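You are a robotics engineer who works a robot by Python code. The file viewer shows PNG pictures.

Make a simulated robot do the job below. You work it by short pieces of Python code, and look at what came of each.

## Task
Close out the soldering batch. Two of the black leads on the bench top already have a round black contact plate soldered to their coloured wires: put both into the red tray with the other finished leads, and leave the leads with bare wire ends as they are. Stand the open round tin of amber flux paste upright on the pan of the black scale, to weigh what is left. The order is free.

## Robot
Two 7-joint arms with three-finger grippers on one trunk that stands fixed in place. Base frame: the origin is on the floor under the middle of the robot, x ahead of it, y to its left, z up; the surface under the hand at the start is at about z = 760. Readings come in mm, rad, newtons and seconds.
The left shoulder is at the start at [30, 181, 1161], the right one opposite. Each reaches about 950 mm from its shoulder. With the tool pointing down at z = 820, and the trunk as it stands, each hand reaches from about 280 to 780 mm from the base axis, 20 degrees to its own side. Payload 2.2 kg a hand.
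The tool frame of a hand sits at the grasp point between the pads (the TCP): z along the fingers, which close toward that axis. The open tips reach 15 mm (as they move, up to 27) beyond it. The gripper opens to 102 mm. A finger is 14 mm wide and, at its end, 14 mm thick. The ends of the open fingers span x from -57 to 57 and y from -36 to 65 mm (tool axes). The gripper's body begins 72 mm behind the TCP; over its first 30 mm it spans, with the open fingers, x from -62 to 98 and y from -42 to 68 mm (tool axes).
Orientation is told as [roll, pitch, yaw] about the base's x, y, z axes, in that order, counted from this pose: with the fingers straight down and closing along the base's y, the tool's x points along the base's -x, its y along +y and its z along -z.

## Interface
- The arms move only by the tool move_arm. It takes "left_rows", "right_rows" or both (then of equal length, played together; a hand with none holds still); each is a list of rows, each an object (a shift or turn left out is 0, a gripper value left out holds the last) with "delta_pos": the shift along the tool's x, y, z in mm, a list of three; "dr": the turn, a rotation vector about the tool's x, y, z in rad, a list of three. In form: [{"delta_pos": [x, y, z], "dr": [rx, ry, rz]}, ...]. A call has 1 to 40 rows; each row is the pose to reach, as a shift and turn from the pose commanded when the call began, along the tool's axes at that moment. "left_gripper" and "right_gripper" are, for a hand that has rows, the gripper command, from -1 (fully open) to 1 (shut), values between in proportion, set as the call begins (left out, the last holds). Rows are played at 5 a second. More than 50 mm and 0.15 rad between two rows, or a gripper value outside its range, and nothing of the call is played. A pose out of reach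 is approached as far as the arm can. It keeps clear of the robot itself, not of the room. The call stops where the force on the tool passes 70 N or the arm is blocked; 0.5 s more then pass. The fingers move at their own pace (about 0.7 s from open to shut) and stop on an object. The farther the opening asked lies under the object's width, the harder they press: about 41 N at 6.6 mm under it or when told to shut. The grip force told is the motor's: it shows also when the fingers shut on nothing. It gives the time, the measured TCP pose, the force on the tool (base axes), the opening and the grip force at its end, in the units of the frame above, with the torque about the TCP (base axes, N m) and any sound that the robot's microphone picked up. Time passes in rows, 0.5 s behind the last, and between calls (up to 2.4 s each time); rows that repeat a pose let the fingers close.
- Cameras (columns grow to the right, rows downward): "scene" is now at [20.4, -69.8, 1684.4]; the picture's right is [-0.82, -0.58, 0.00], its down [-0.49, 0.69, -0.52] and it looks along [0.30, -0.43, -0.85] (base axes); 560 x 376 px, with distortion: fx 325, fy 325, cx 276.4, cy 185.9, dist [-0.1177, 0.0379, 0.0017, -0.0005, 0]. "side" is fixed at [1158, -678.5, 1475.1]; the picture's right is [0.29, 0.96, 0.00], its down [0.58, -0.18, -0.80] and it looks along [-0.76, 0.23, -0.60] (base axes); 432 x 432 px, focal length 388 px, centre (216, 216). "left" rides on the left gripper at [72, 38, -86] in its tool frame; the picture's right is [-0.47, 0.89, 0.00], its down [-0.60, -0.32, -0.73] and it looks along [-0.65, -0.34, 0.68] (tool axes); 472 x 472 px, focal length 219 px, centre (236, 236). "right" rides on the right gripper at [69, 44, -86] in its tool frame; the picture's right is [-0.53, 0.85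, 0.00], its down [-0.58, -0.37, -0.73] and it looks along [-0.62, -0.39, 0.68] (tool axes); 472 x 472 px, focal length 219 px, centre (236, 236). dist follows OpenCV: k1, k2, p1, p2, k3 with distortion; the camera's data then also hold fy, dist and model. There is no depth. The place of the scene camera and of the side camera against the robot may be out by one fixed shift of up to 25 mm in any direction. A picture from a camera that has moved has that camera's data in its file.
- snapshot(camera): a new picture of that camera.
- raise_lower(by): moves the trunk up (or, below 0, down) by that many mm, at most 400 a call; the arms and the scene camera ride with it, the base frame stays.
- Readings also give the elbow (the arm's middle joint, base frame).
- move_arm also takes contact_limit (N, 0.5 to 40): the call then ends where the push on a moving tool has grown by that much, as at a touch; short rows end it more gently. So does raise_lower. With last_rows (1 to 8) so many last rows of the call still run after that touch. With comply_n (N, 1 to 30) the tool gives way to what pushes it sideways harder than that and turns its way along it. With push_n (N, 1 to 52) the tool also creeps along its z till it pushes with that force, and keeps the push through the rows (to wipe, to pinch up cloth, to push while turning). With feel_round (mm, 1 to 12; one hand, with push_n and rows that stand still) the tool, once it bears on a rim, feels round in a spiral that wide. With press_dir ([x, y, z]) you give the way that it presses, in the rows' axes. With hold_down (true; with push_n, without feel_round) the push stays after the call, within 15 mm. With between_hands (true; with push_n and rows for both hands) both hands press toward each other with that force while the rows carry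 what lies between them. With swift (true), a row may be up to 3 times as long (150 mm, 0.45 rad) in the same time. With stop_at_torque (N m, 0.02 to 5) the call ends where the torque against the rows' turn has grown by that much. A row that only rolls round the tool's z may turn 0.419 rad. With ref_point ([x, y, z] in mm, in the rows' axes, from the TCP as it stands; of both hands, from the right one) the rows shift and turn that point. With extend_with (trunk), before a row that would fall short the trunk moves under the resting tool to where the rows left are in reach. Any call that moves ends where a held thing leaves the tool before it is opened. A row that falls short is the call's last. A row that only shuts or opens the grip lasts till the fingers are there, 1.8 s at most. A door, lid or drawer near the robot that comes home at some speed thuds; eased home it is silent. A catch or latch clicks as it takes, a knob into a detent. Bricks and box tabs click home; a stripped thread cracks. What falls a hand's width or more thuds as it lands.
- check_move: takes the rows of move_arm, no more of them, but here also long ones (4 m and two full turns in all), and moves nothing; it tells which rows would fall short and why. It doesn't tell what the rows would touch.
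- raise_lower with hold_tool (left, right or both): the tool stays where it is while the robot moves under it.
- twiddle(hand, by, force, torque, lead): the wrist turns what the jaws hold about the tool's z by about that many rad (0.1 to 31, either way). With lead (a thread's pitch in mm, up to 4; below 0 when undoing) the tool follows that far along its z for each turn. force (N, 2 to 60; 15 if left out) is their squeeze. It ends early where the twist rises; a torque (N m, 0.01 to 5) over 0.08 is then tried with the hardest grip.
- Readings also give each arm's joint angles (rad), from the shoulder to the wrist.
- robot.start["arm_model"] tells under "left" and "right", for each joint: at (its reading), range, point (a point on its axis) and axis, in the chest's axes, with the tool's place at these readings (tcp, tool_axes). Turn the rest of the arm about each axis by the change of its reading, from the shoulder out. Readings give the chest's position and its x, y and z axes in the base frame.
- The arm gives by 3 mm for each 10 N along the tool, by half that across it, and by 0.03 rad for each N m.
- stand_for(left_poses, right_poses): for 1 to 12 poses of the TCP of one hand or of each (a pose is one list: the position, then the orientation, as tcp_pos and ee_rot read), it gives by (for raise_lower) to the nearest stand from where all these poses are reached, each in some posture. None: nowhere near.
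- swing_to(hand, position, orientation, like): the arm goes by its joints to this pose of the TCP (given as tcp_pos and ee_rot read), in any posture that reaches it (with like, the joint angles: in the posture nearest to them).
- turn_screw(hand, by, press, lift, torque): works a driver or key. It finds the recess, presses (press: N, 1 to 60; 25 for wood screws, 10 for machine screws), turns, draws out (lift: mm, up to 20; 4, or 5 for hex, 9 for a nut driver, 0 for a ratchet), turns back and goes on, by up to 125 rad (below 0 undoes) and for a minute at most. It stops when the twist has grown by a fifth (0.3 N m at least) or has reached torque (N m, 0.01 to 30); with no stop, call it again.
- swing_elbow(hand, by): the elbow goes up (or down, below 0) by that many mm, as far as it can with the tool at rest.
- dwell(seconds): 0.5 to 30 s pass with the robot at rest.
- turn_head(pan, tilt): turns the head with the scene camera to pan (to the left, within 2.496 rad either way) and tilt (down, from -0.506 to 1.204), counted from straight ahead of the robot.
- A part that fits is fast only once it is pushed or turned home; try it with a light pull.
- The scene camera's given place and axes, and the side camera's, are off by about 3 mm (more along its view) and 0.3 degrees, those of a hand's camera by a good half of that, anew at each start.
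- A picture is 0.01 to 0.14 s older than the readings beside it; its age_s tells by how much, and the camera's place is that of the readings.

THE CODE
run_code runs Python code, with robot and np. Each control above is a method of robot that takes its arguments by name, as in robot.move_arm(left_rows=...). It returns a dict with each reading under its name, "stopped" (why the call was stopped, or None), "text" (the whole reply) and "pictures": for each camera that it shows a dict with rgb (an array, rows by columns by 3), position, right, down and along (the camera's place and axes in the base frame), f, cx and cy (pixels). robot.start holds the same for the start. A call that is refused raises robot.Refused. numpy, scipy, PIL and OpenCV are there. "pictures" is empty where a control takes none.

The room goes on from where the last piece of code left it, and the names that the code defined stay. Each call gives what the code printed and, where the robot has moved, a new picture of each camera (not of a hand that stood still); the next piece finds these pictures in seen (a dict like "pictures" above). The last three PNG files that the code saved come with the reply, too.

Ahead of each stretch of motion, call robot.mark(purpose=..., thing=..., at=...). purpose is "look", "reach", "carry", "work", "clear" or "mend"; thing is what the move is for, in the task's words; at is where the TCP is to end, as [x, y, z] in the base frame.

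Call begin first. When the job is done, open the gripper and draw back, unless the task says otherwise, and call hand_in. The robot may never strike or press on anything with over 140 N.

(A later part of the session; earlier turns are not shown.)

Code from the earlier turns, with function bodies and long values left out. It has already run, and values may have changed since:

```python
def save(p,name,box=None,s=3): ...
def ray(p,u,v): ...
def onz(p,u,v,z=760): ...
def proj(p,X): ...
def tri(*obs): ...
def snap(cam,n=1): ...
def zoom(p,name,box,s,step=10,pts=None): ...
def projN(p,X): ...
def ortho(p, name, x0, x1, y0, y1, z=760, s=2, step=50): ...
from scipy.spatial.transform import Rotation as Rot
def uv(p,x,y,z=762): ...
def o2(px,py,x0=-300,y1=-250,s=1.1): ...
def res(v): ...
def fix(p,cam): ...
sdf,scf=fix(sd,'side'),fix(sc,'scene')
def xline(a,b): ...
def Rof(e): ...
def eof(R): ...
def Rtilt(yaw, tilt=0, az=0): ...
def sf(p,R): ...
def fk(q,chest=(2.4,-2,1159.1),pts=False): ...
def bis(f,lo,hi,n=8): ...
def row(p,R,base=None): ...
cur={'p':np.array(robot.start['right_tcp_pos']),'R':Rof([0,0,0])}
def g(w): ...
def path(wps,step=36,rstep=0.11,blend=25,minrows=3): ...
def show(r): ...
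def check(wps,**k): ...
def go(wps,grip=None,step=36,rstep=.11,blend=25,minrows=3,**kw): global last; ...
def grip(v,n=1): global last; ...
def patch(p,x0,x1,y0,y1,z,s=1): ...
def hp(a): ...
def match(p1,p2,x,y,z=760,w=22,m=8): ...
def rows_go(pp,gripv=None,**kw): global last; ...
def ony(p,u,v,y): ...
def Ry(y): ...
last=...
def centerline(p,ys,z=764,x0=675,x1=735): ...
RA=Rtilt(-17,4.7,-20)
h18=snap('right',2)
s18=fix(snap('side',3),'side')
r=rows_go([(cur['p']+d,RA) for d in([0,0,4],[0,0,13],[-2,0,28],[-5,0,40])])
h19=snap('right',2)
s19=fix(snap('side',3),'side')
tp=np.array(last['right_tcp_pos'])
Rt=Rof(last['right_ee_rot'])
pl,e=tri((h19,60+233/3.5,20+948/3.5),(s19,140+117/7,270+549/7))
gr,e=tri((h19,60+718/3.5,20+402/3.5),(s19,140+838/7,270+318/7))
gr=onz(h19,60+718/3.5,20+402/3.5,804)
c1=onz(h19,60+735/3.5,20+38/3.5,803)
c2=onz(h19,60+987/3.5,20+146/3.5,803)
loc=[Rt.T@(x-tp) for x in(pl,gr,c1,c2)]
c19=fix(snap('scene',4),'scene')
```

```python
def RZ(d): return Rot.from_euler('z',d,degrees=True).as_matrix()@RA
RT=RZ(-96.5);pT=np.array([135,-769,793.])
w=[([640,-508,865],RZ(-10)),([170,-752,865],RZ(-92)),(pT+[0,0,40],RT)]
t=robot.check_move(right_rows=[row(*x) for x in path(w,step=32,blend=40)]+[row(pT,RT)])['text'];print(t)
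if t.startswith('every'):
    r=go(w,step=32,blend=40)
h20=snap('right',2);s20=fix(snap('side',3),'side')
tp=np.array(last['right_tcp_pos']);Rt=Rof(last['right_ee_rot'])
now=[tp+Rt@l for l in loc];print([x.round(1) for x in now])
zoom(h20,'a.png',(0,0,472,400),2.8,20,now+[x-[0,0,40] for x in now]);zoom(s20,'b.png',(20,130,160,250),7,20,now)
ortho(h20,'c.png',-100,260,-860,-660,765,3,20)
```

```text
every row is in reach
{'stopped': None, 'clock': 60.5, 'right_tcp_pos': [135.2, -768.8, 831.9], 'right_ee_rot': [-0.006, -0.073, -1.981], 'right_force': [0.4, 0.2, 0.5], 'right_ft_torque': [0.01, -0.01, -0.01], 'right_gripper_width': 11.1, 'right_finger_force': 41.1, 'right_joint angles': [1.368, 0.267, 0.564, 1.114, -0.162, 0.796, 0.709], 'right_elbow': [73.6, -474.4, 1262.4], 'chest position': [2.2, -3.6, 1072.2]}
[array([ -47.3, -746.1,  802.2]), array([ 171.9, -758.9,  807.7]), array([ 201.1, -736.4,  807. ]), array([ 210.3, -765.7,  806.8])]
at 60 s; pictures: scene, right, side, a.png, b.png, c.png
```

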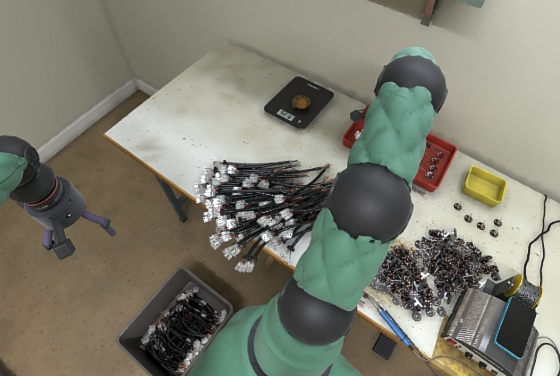

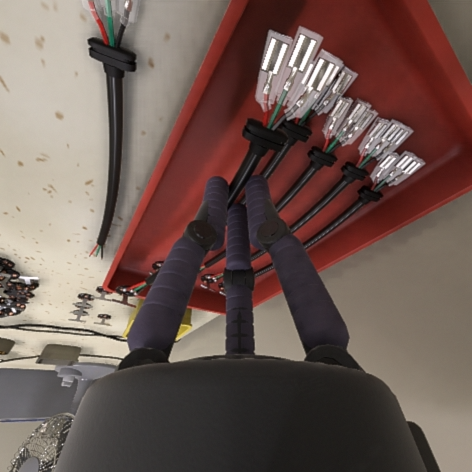

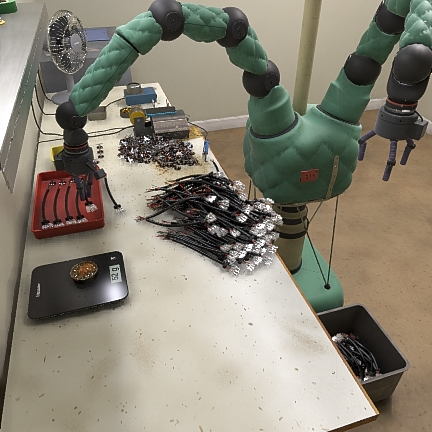

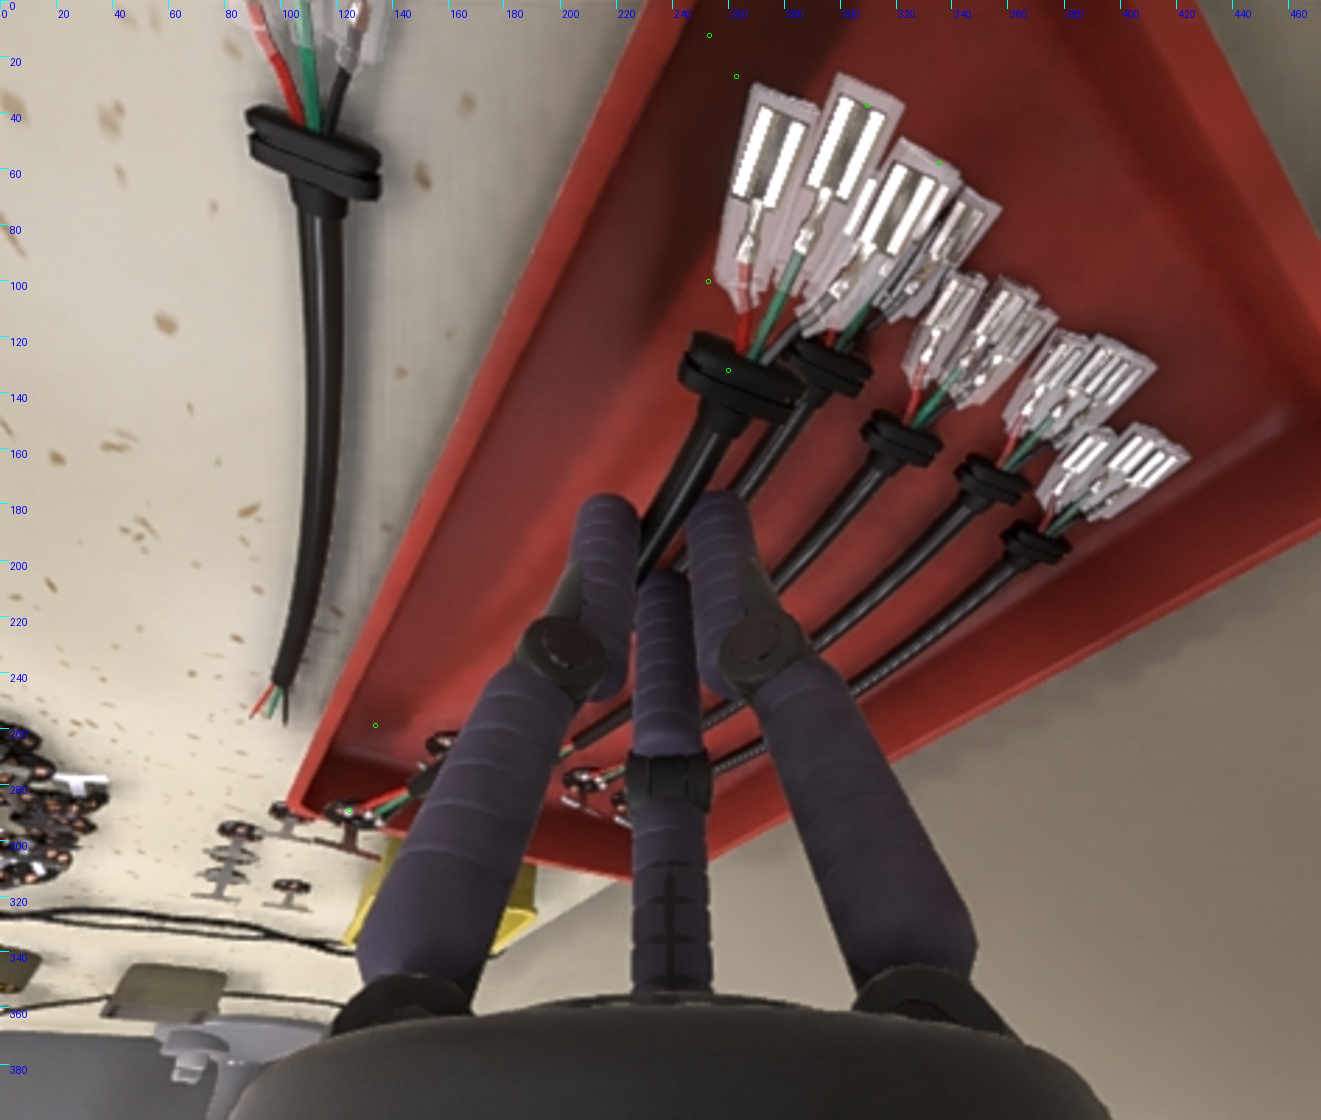

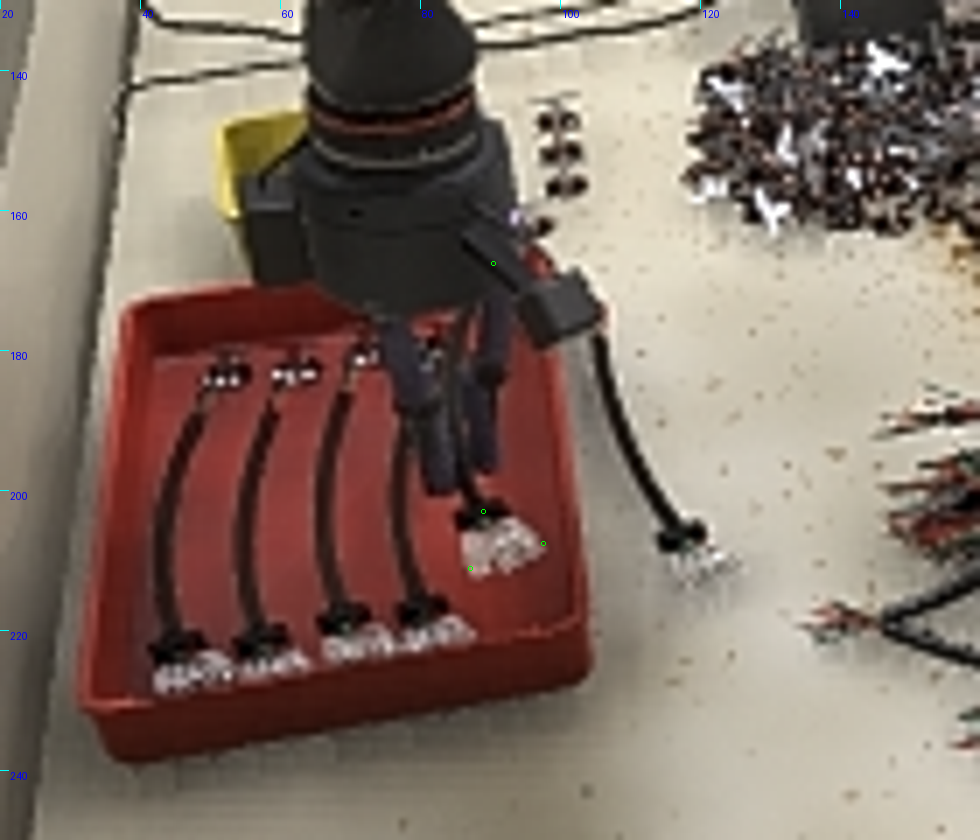

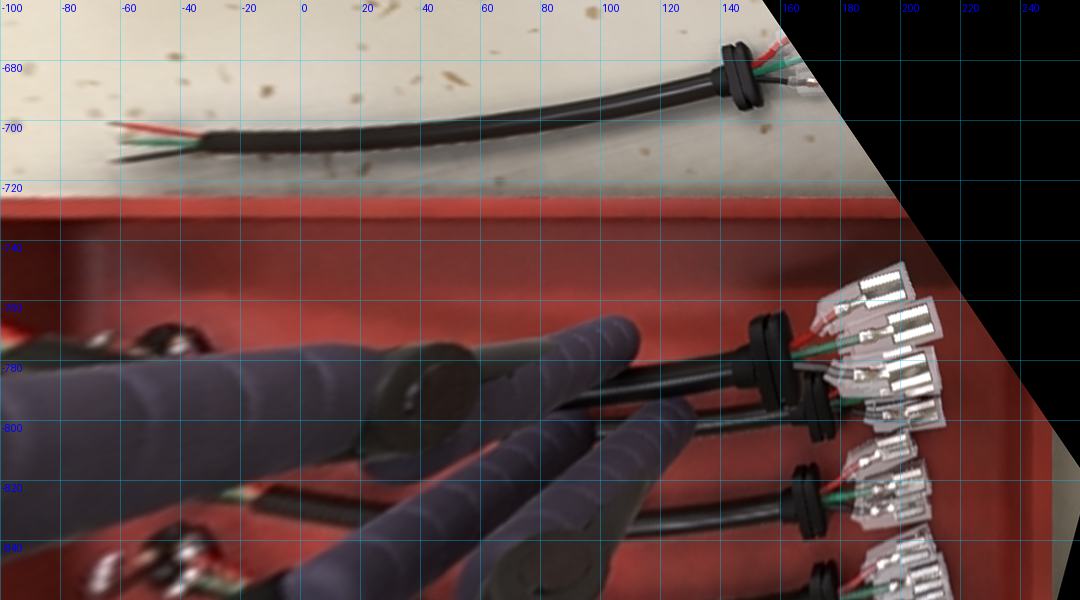

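```python
r=rows_go([([135,-769.5,z],RT) for z in(815,800,797,795,793.5,792.5)],contact_limit=2.5)
h21=snap('right',2);s21=fix(snap('side',3),'side')
zoom(h21,'a.png',(0,0,472,400),2.8,20);zoom(s21,'b.png',(20,130,160,250),7,20)
```

```text
{'stopped': "stopped in row 6 (right hand): the force on the tool changed by as much as was asked; the commanded pose now lies on the row's line, as far along as the tool got", 'clock': 63.4, 'right_tcp_pos': [135.4, -769.5, 792.6], 'right_ee_rot': [-0.006, -0.081, -1.983], 'right_force': [0.5, 0.1, 1.6], 'right_ft_torque': [0.01, 0.08, -0.04], 'right_gripper_width': 11.1, 'right_finger_force': 40.4, 'right_joint angles': [1.37, 0.333, 0.585, 1.089, -0.176, 0.733, 0.728], 'right_elbow': [75.7, -484.8, 1241.4], 'chest position': [2.1, -3.6, 1072.2]}
at 63 s; pictures: scene, right, side, a.png, b.png
```

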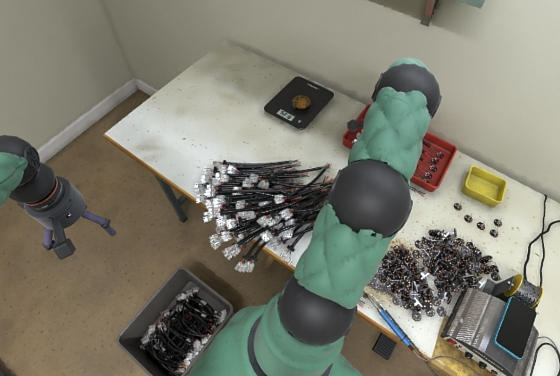

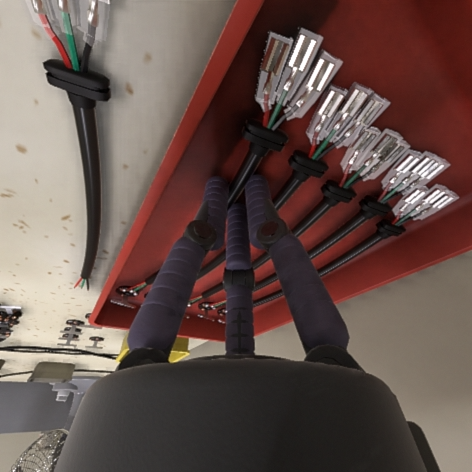

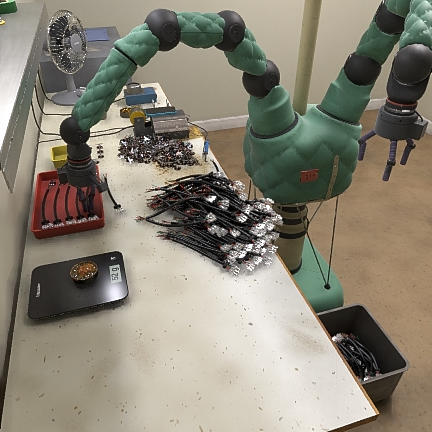

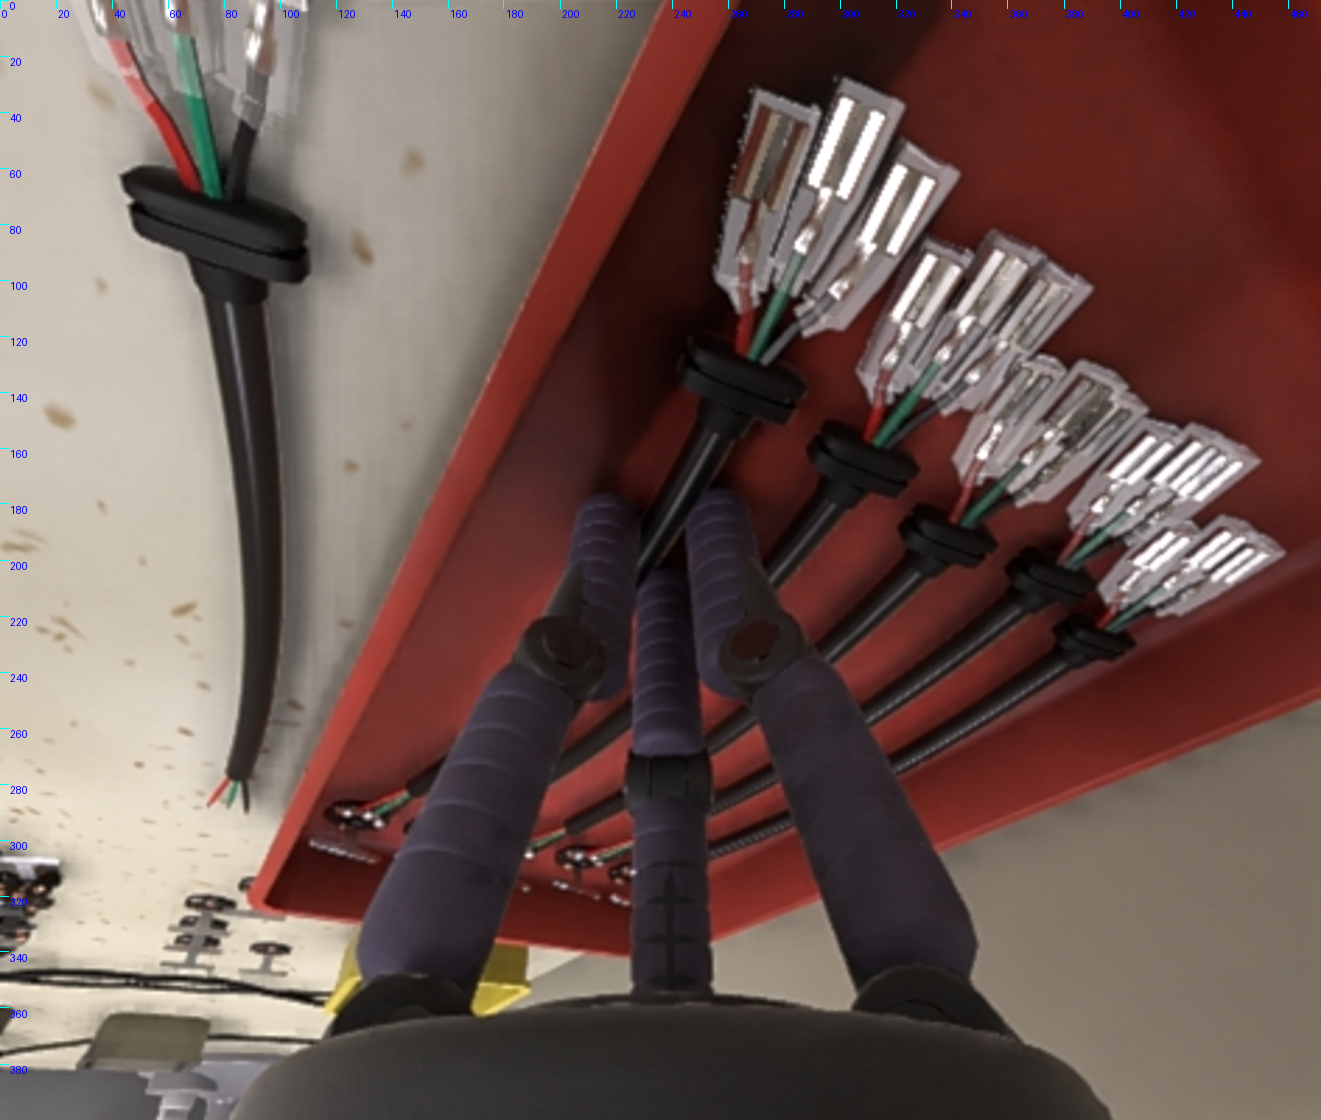

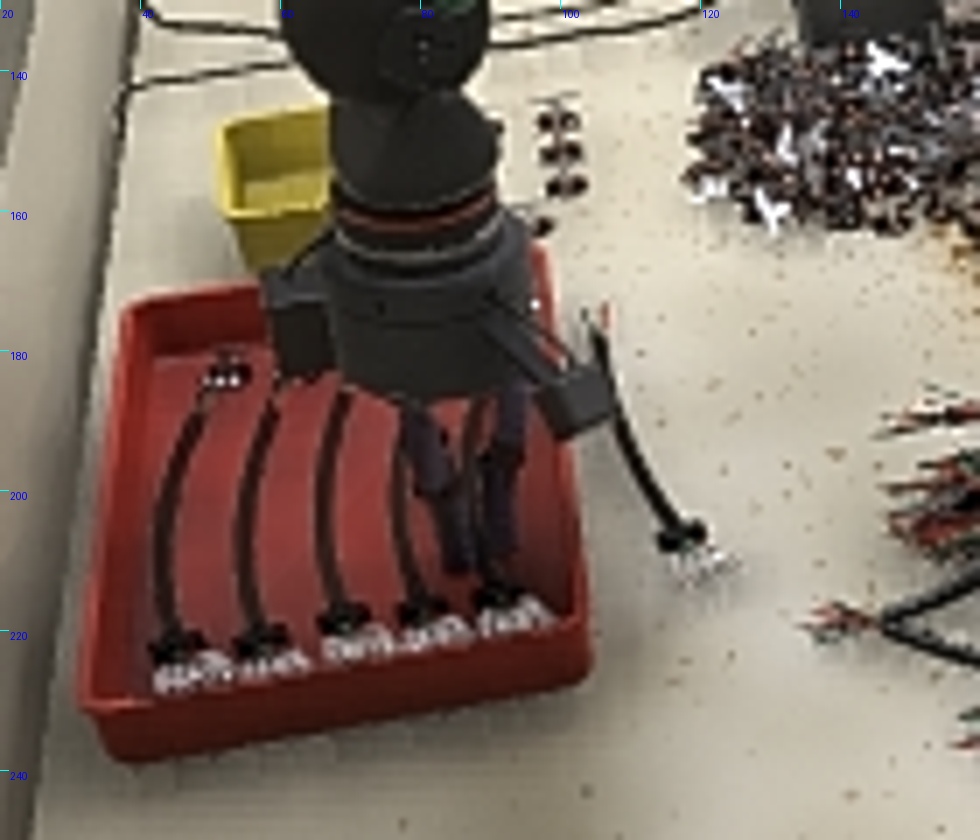

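```python
robot.mark(purpose='clear',thing='second lead laid in the red tray',at=[110,-620,940])
grip(g(26))
r=go([([135,-768,842],RT)],minrows=2)
if not r['stopped']:
    r=go([([130,-735,885],RT),([110,-620,940],Rtilt(-113.5))],grip=-1.0,step=40)
h22=snap('right',2);s22=fix(snap('side',4),'side');c22=fix(snap('scene',3),'scene')
zoom(s22,'a.png',(0,60,330,390),4,20);zoom(h22,'b.png',(0,0,472,400),2.8,20)
d=np.abs(s22['rgb'].astype(int)-sdf['rgb'].astype(int)).clip(0,85).astype(np.uint8)*3
save(d,'c.png',None,2.5)
```

```text
{'stopped': None, 'clock': 64.2, 'right_tcp_pos': [135.7, -769.9, 792.6], 'right_ee_rot': [-0.006, -0.083, -1.981], 'right_force': [-0.7, -1.4, 1.4], 'right_ft_torque': [0.04, 0.03, 0.02], 'right_gripper_width': 23.9, 'right_finger_force': 0.0, 'right_joint angles': [1.368, 0.335, 0.583, 1.087, -0.178, 0.735, 0.728], 'right_elbow': [75.5, -484.7, 1237.0], 'chest position': [2.1, -3.5, 1072.3]}
{'stopped': None, 'clock': 65.6, 'right_tcp_pos': [134.0, -766.6, 841.7], 'right_ee_rot': [-0.007, -0.08, -1.984], 'right_force': [-0.3, -0.4, -0.7], 'right_ft_torque': [0.0, -0.02, 0.01], 'right_gripper_width': 23.9, 'right_finger_force': 0.1, 'right_joint angles': [1.365, 0.248, 0.562, 1.131, -0.168, 0.799, 0.716], 'right_elbow': [72.5, -470.4, 1270.5], 'chest position': [2.1, -3.5, 1072.2]}
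{'stopped': None, 'clock': 67.5, 'right_tcp_pos': [111.8, -618.5, 937.7], 'right_ee_rot': [0.002, -0.002, -1.984], 'right_force': [0.2, -0.3, 0.1], 'right_ft_torque': [-0.02, -0.01, -0.04], 'right_gripper_width': 99.5, 'right_finger_force': 0.0, 'right_joint angles': [1.363, -0.281, 0.644, 1.613, -0.094, 0.82, 0.67], 'right_elbow': [40.0, -345.4, 1376.8], 'chest position': [0.9, -1.9, 1071.9]}
at 67 s; pictures: scene, right, side, a.png, b.png, c.png
```

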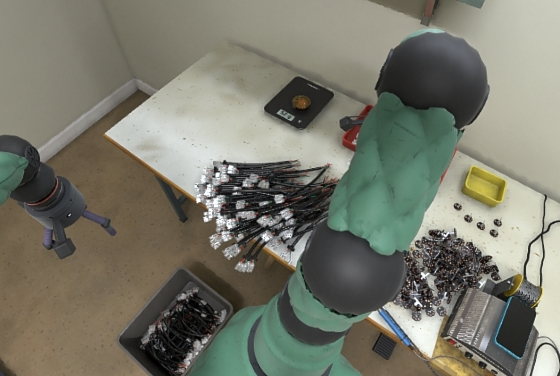

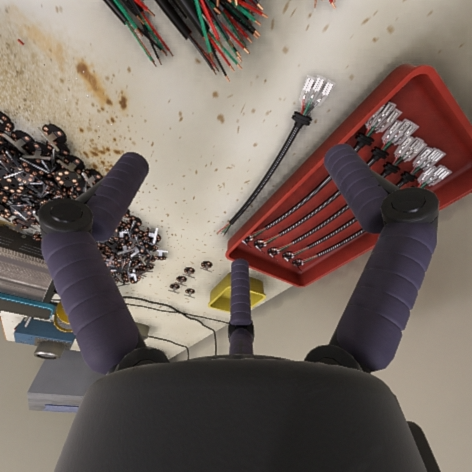

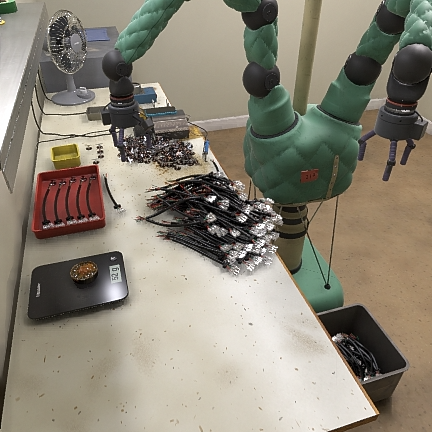

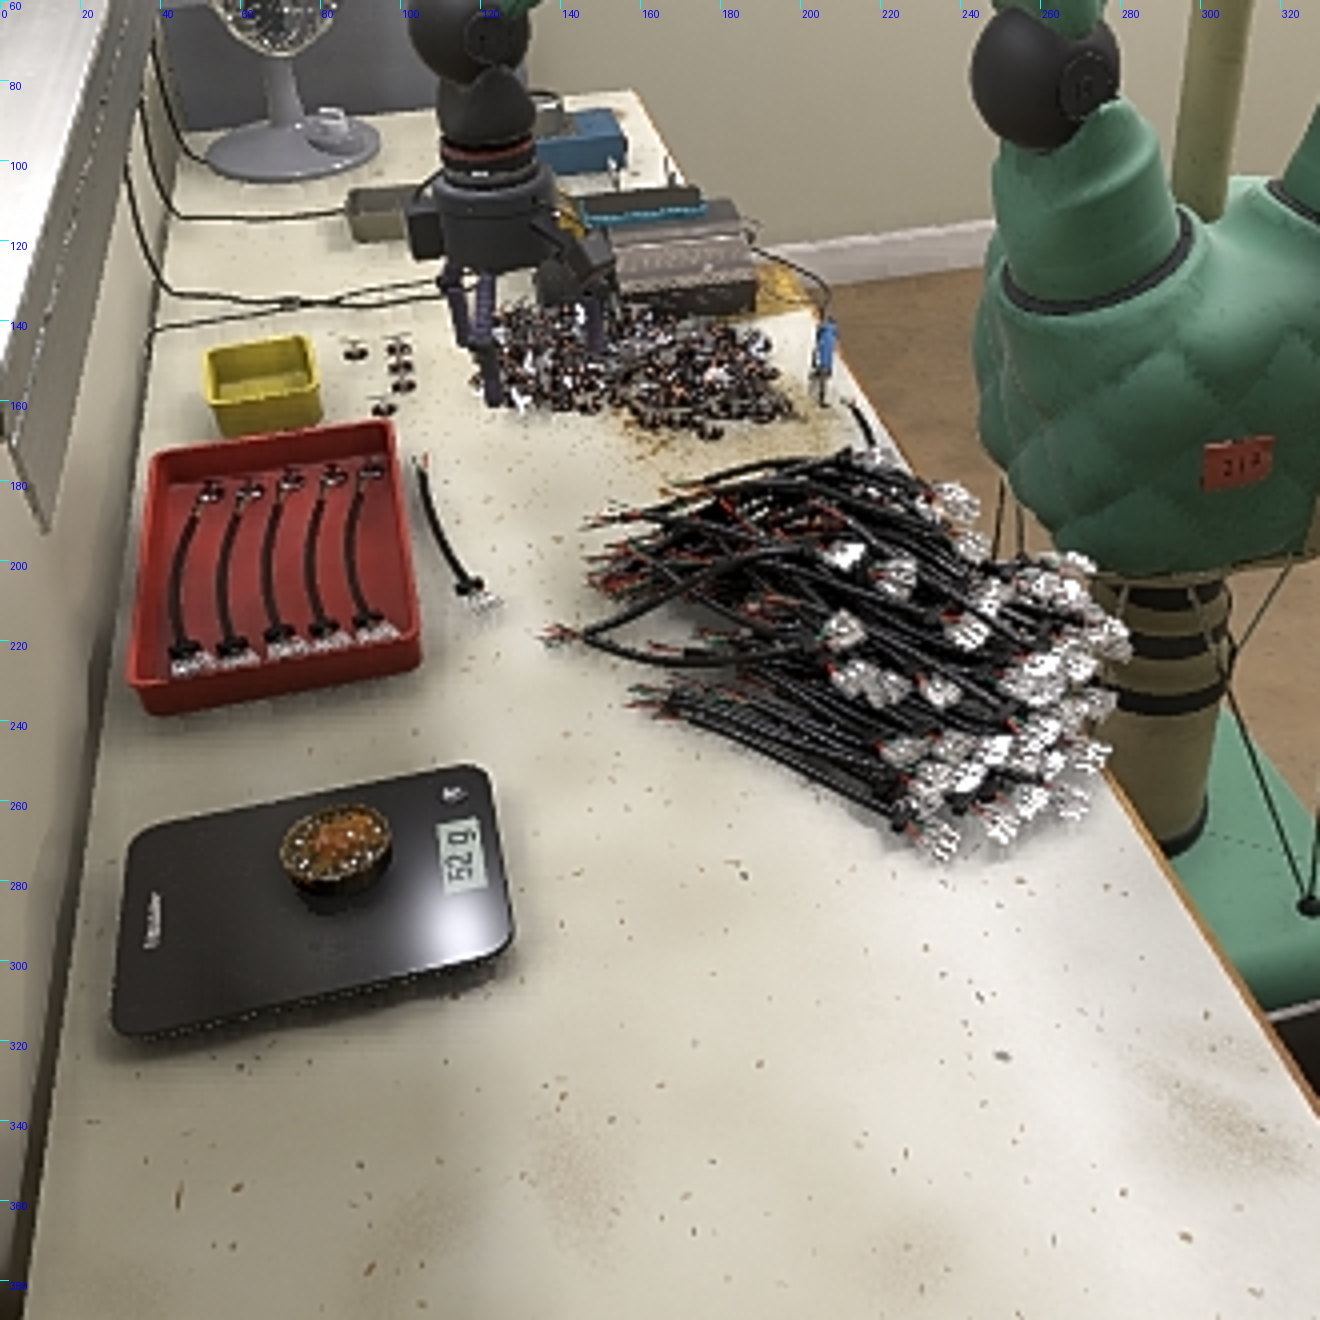

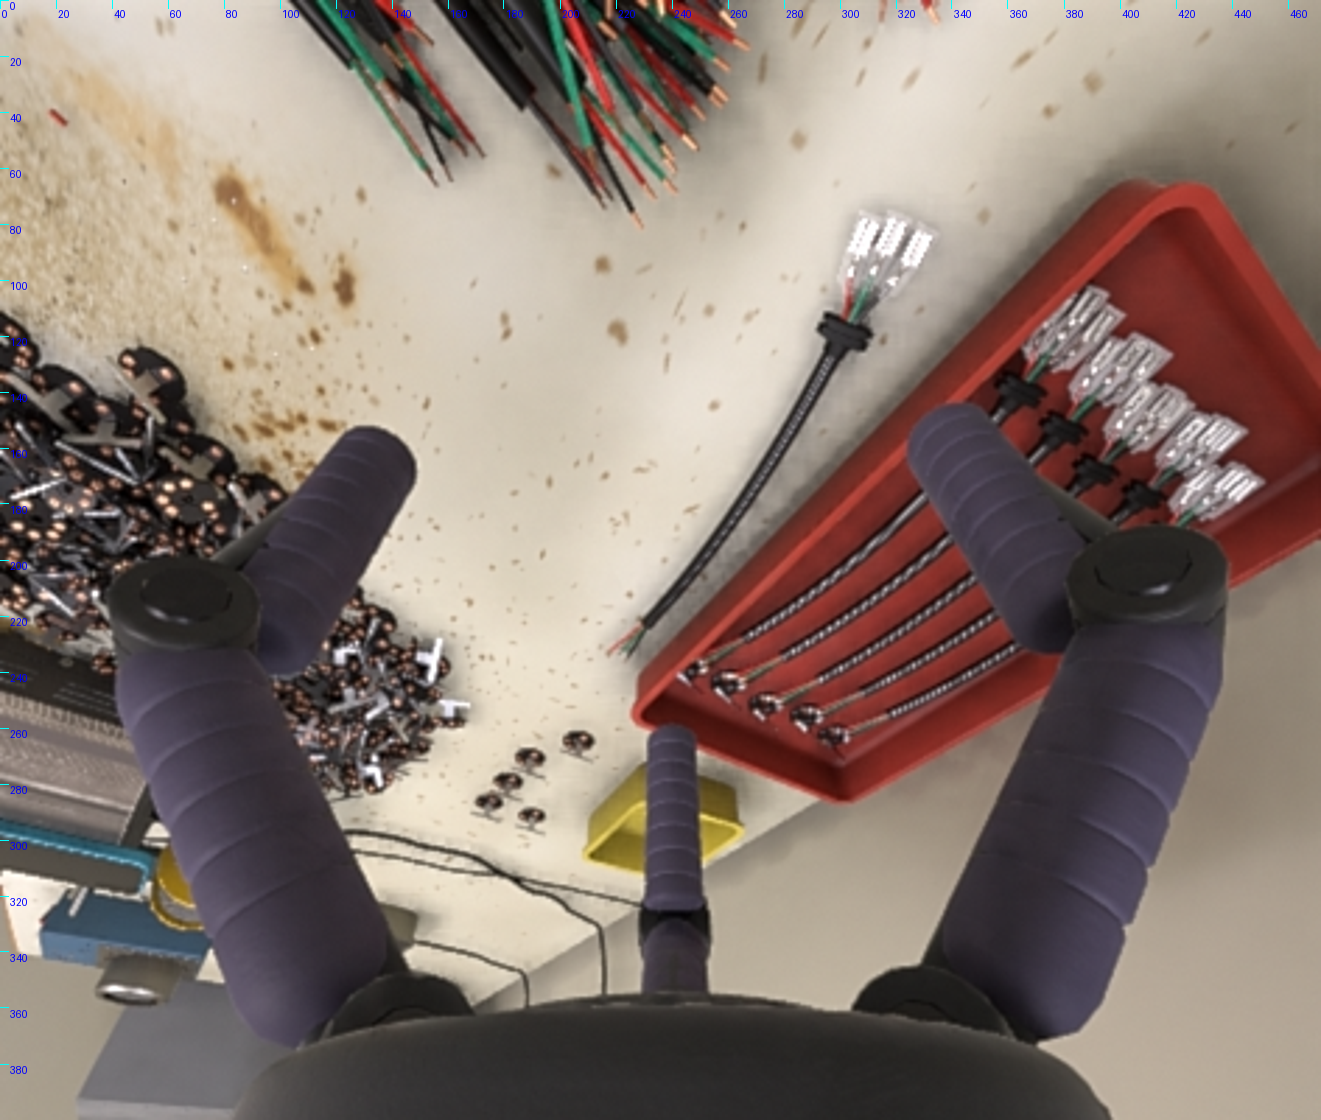

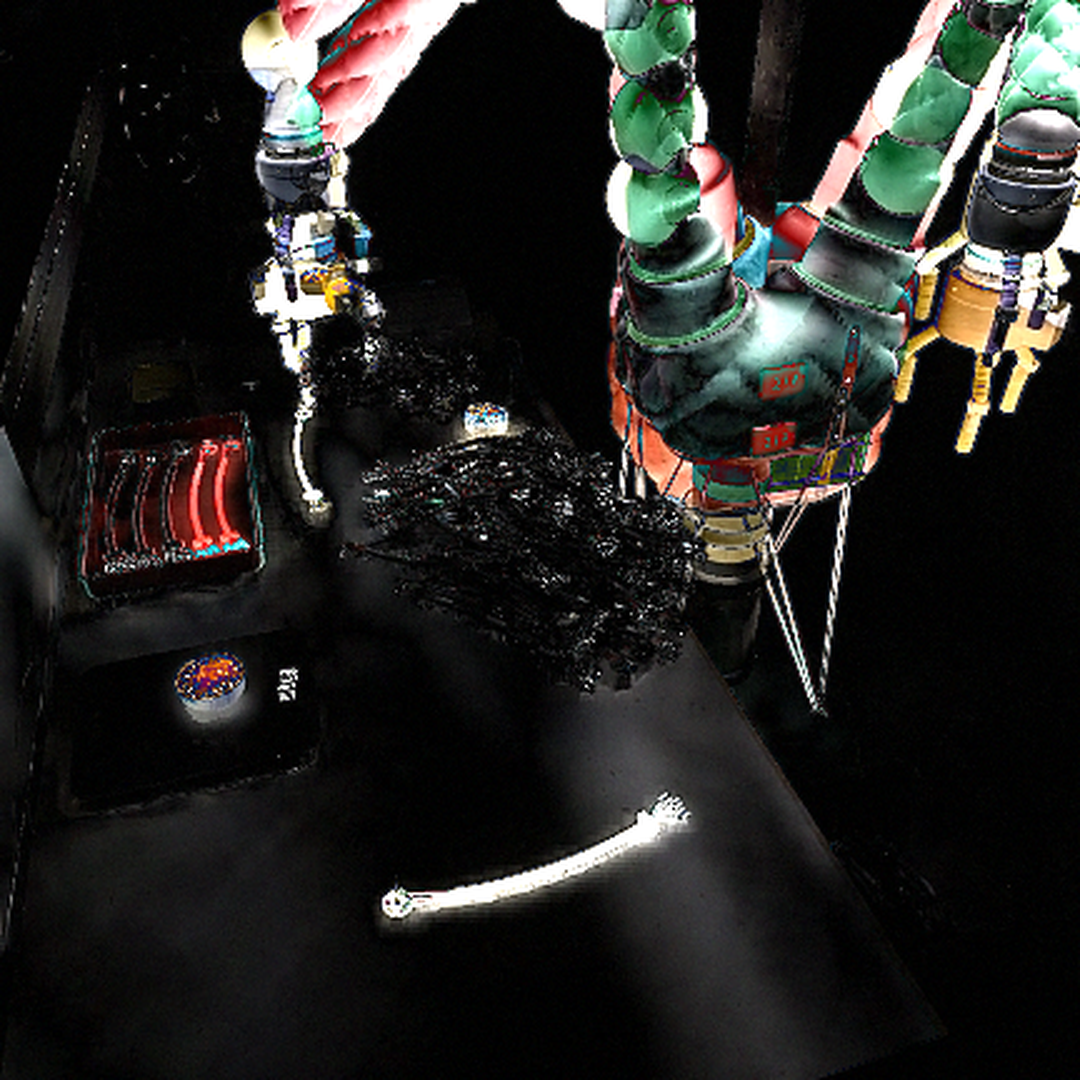

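Request:
hand_in()

```text
Handed in.
```

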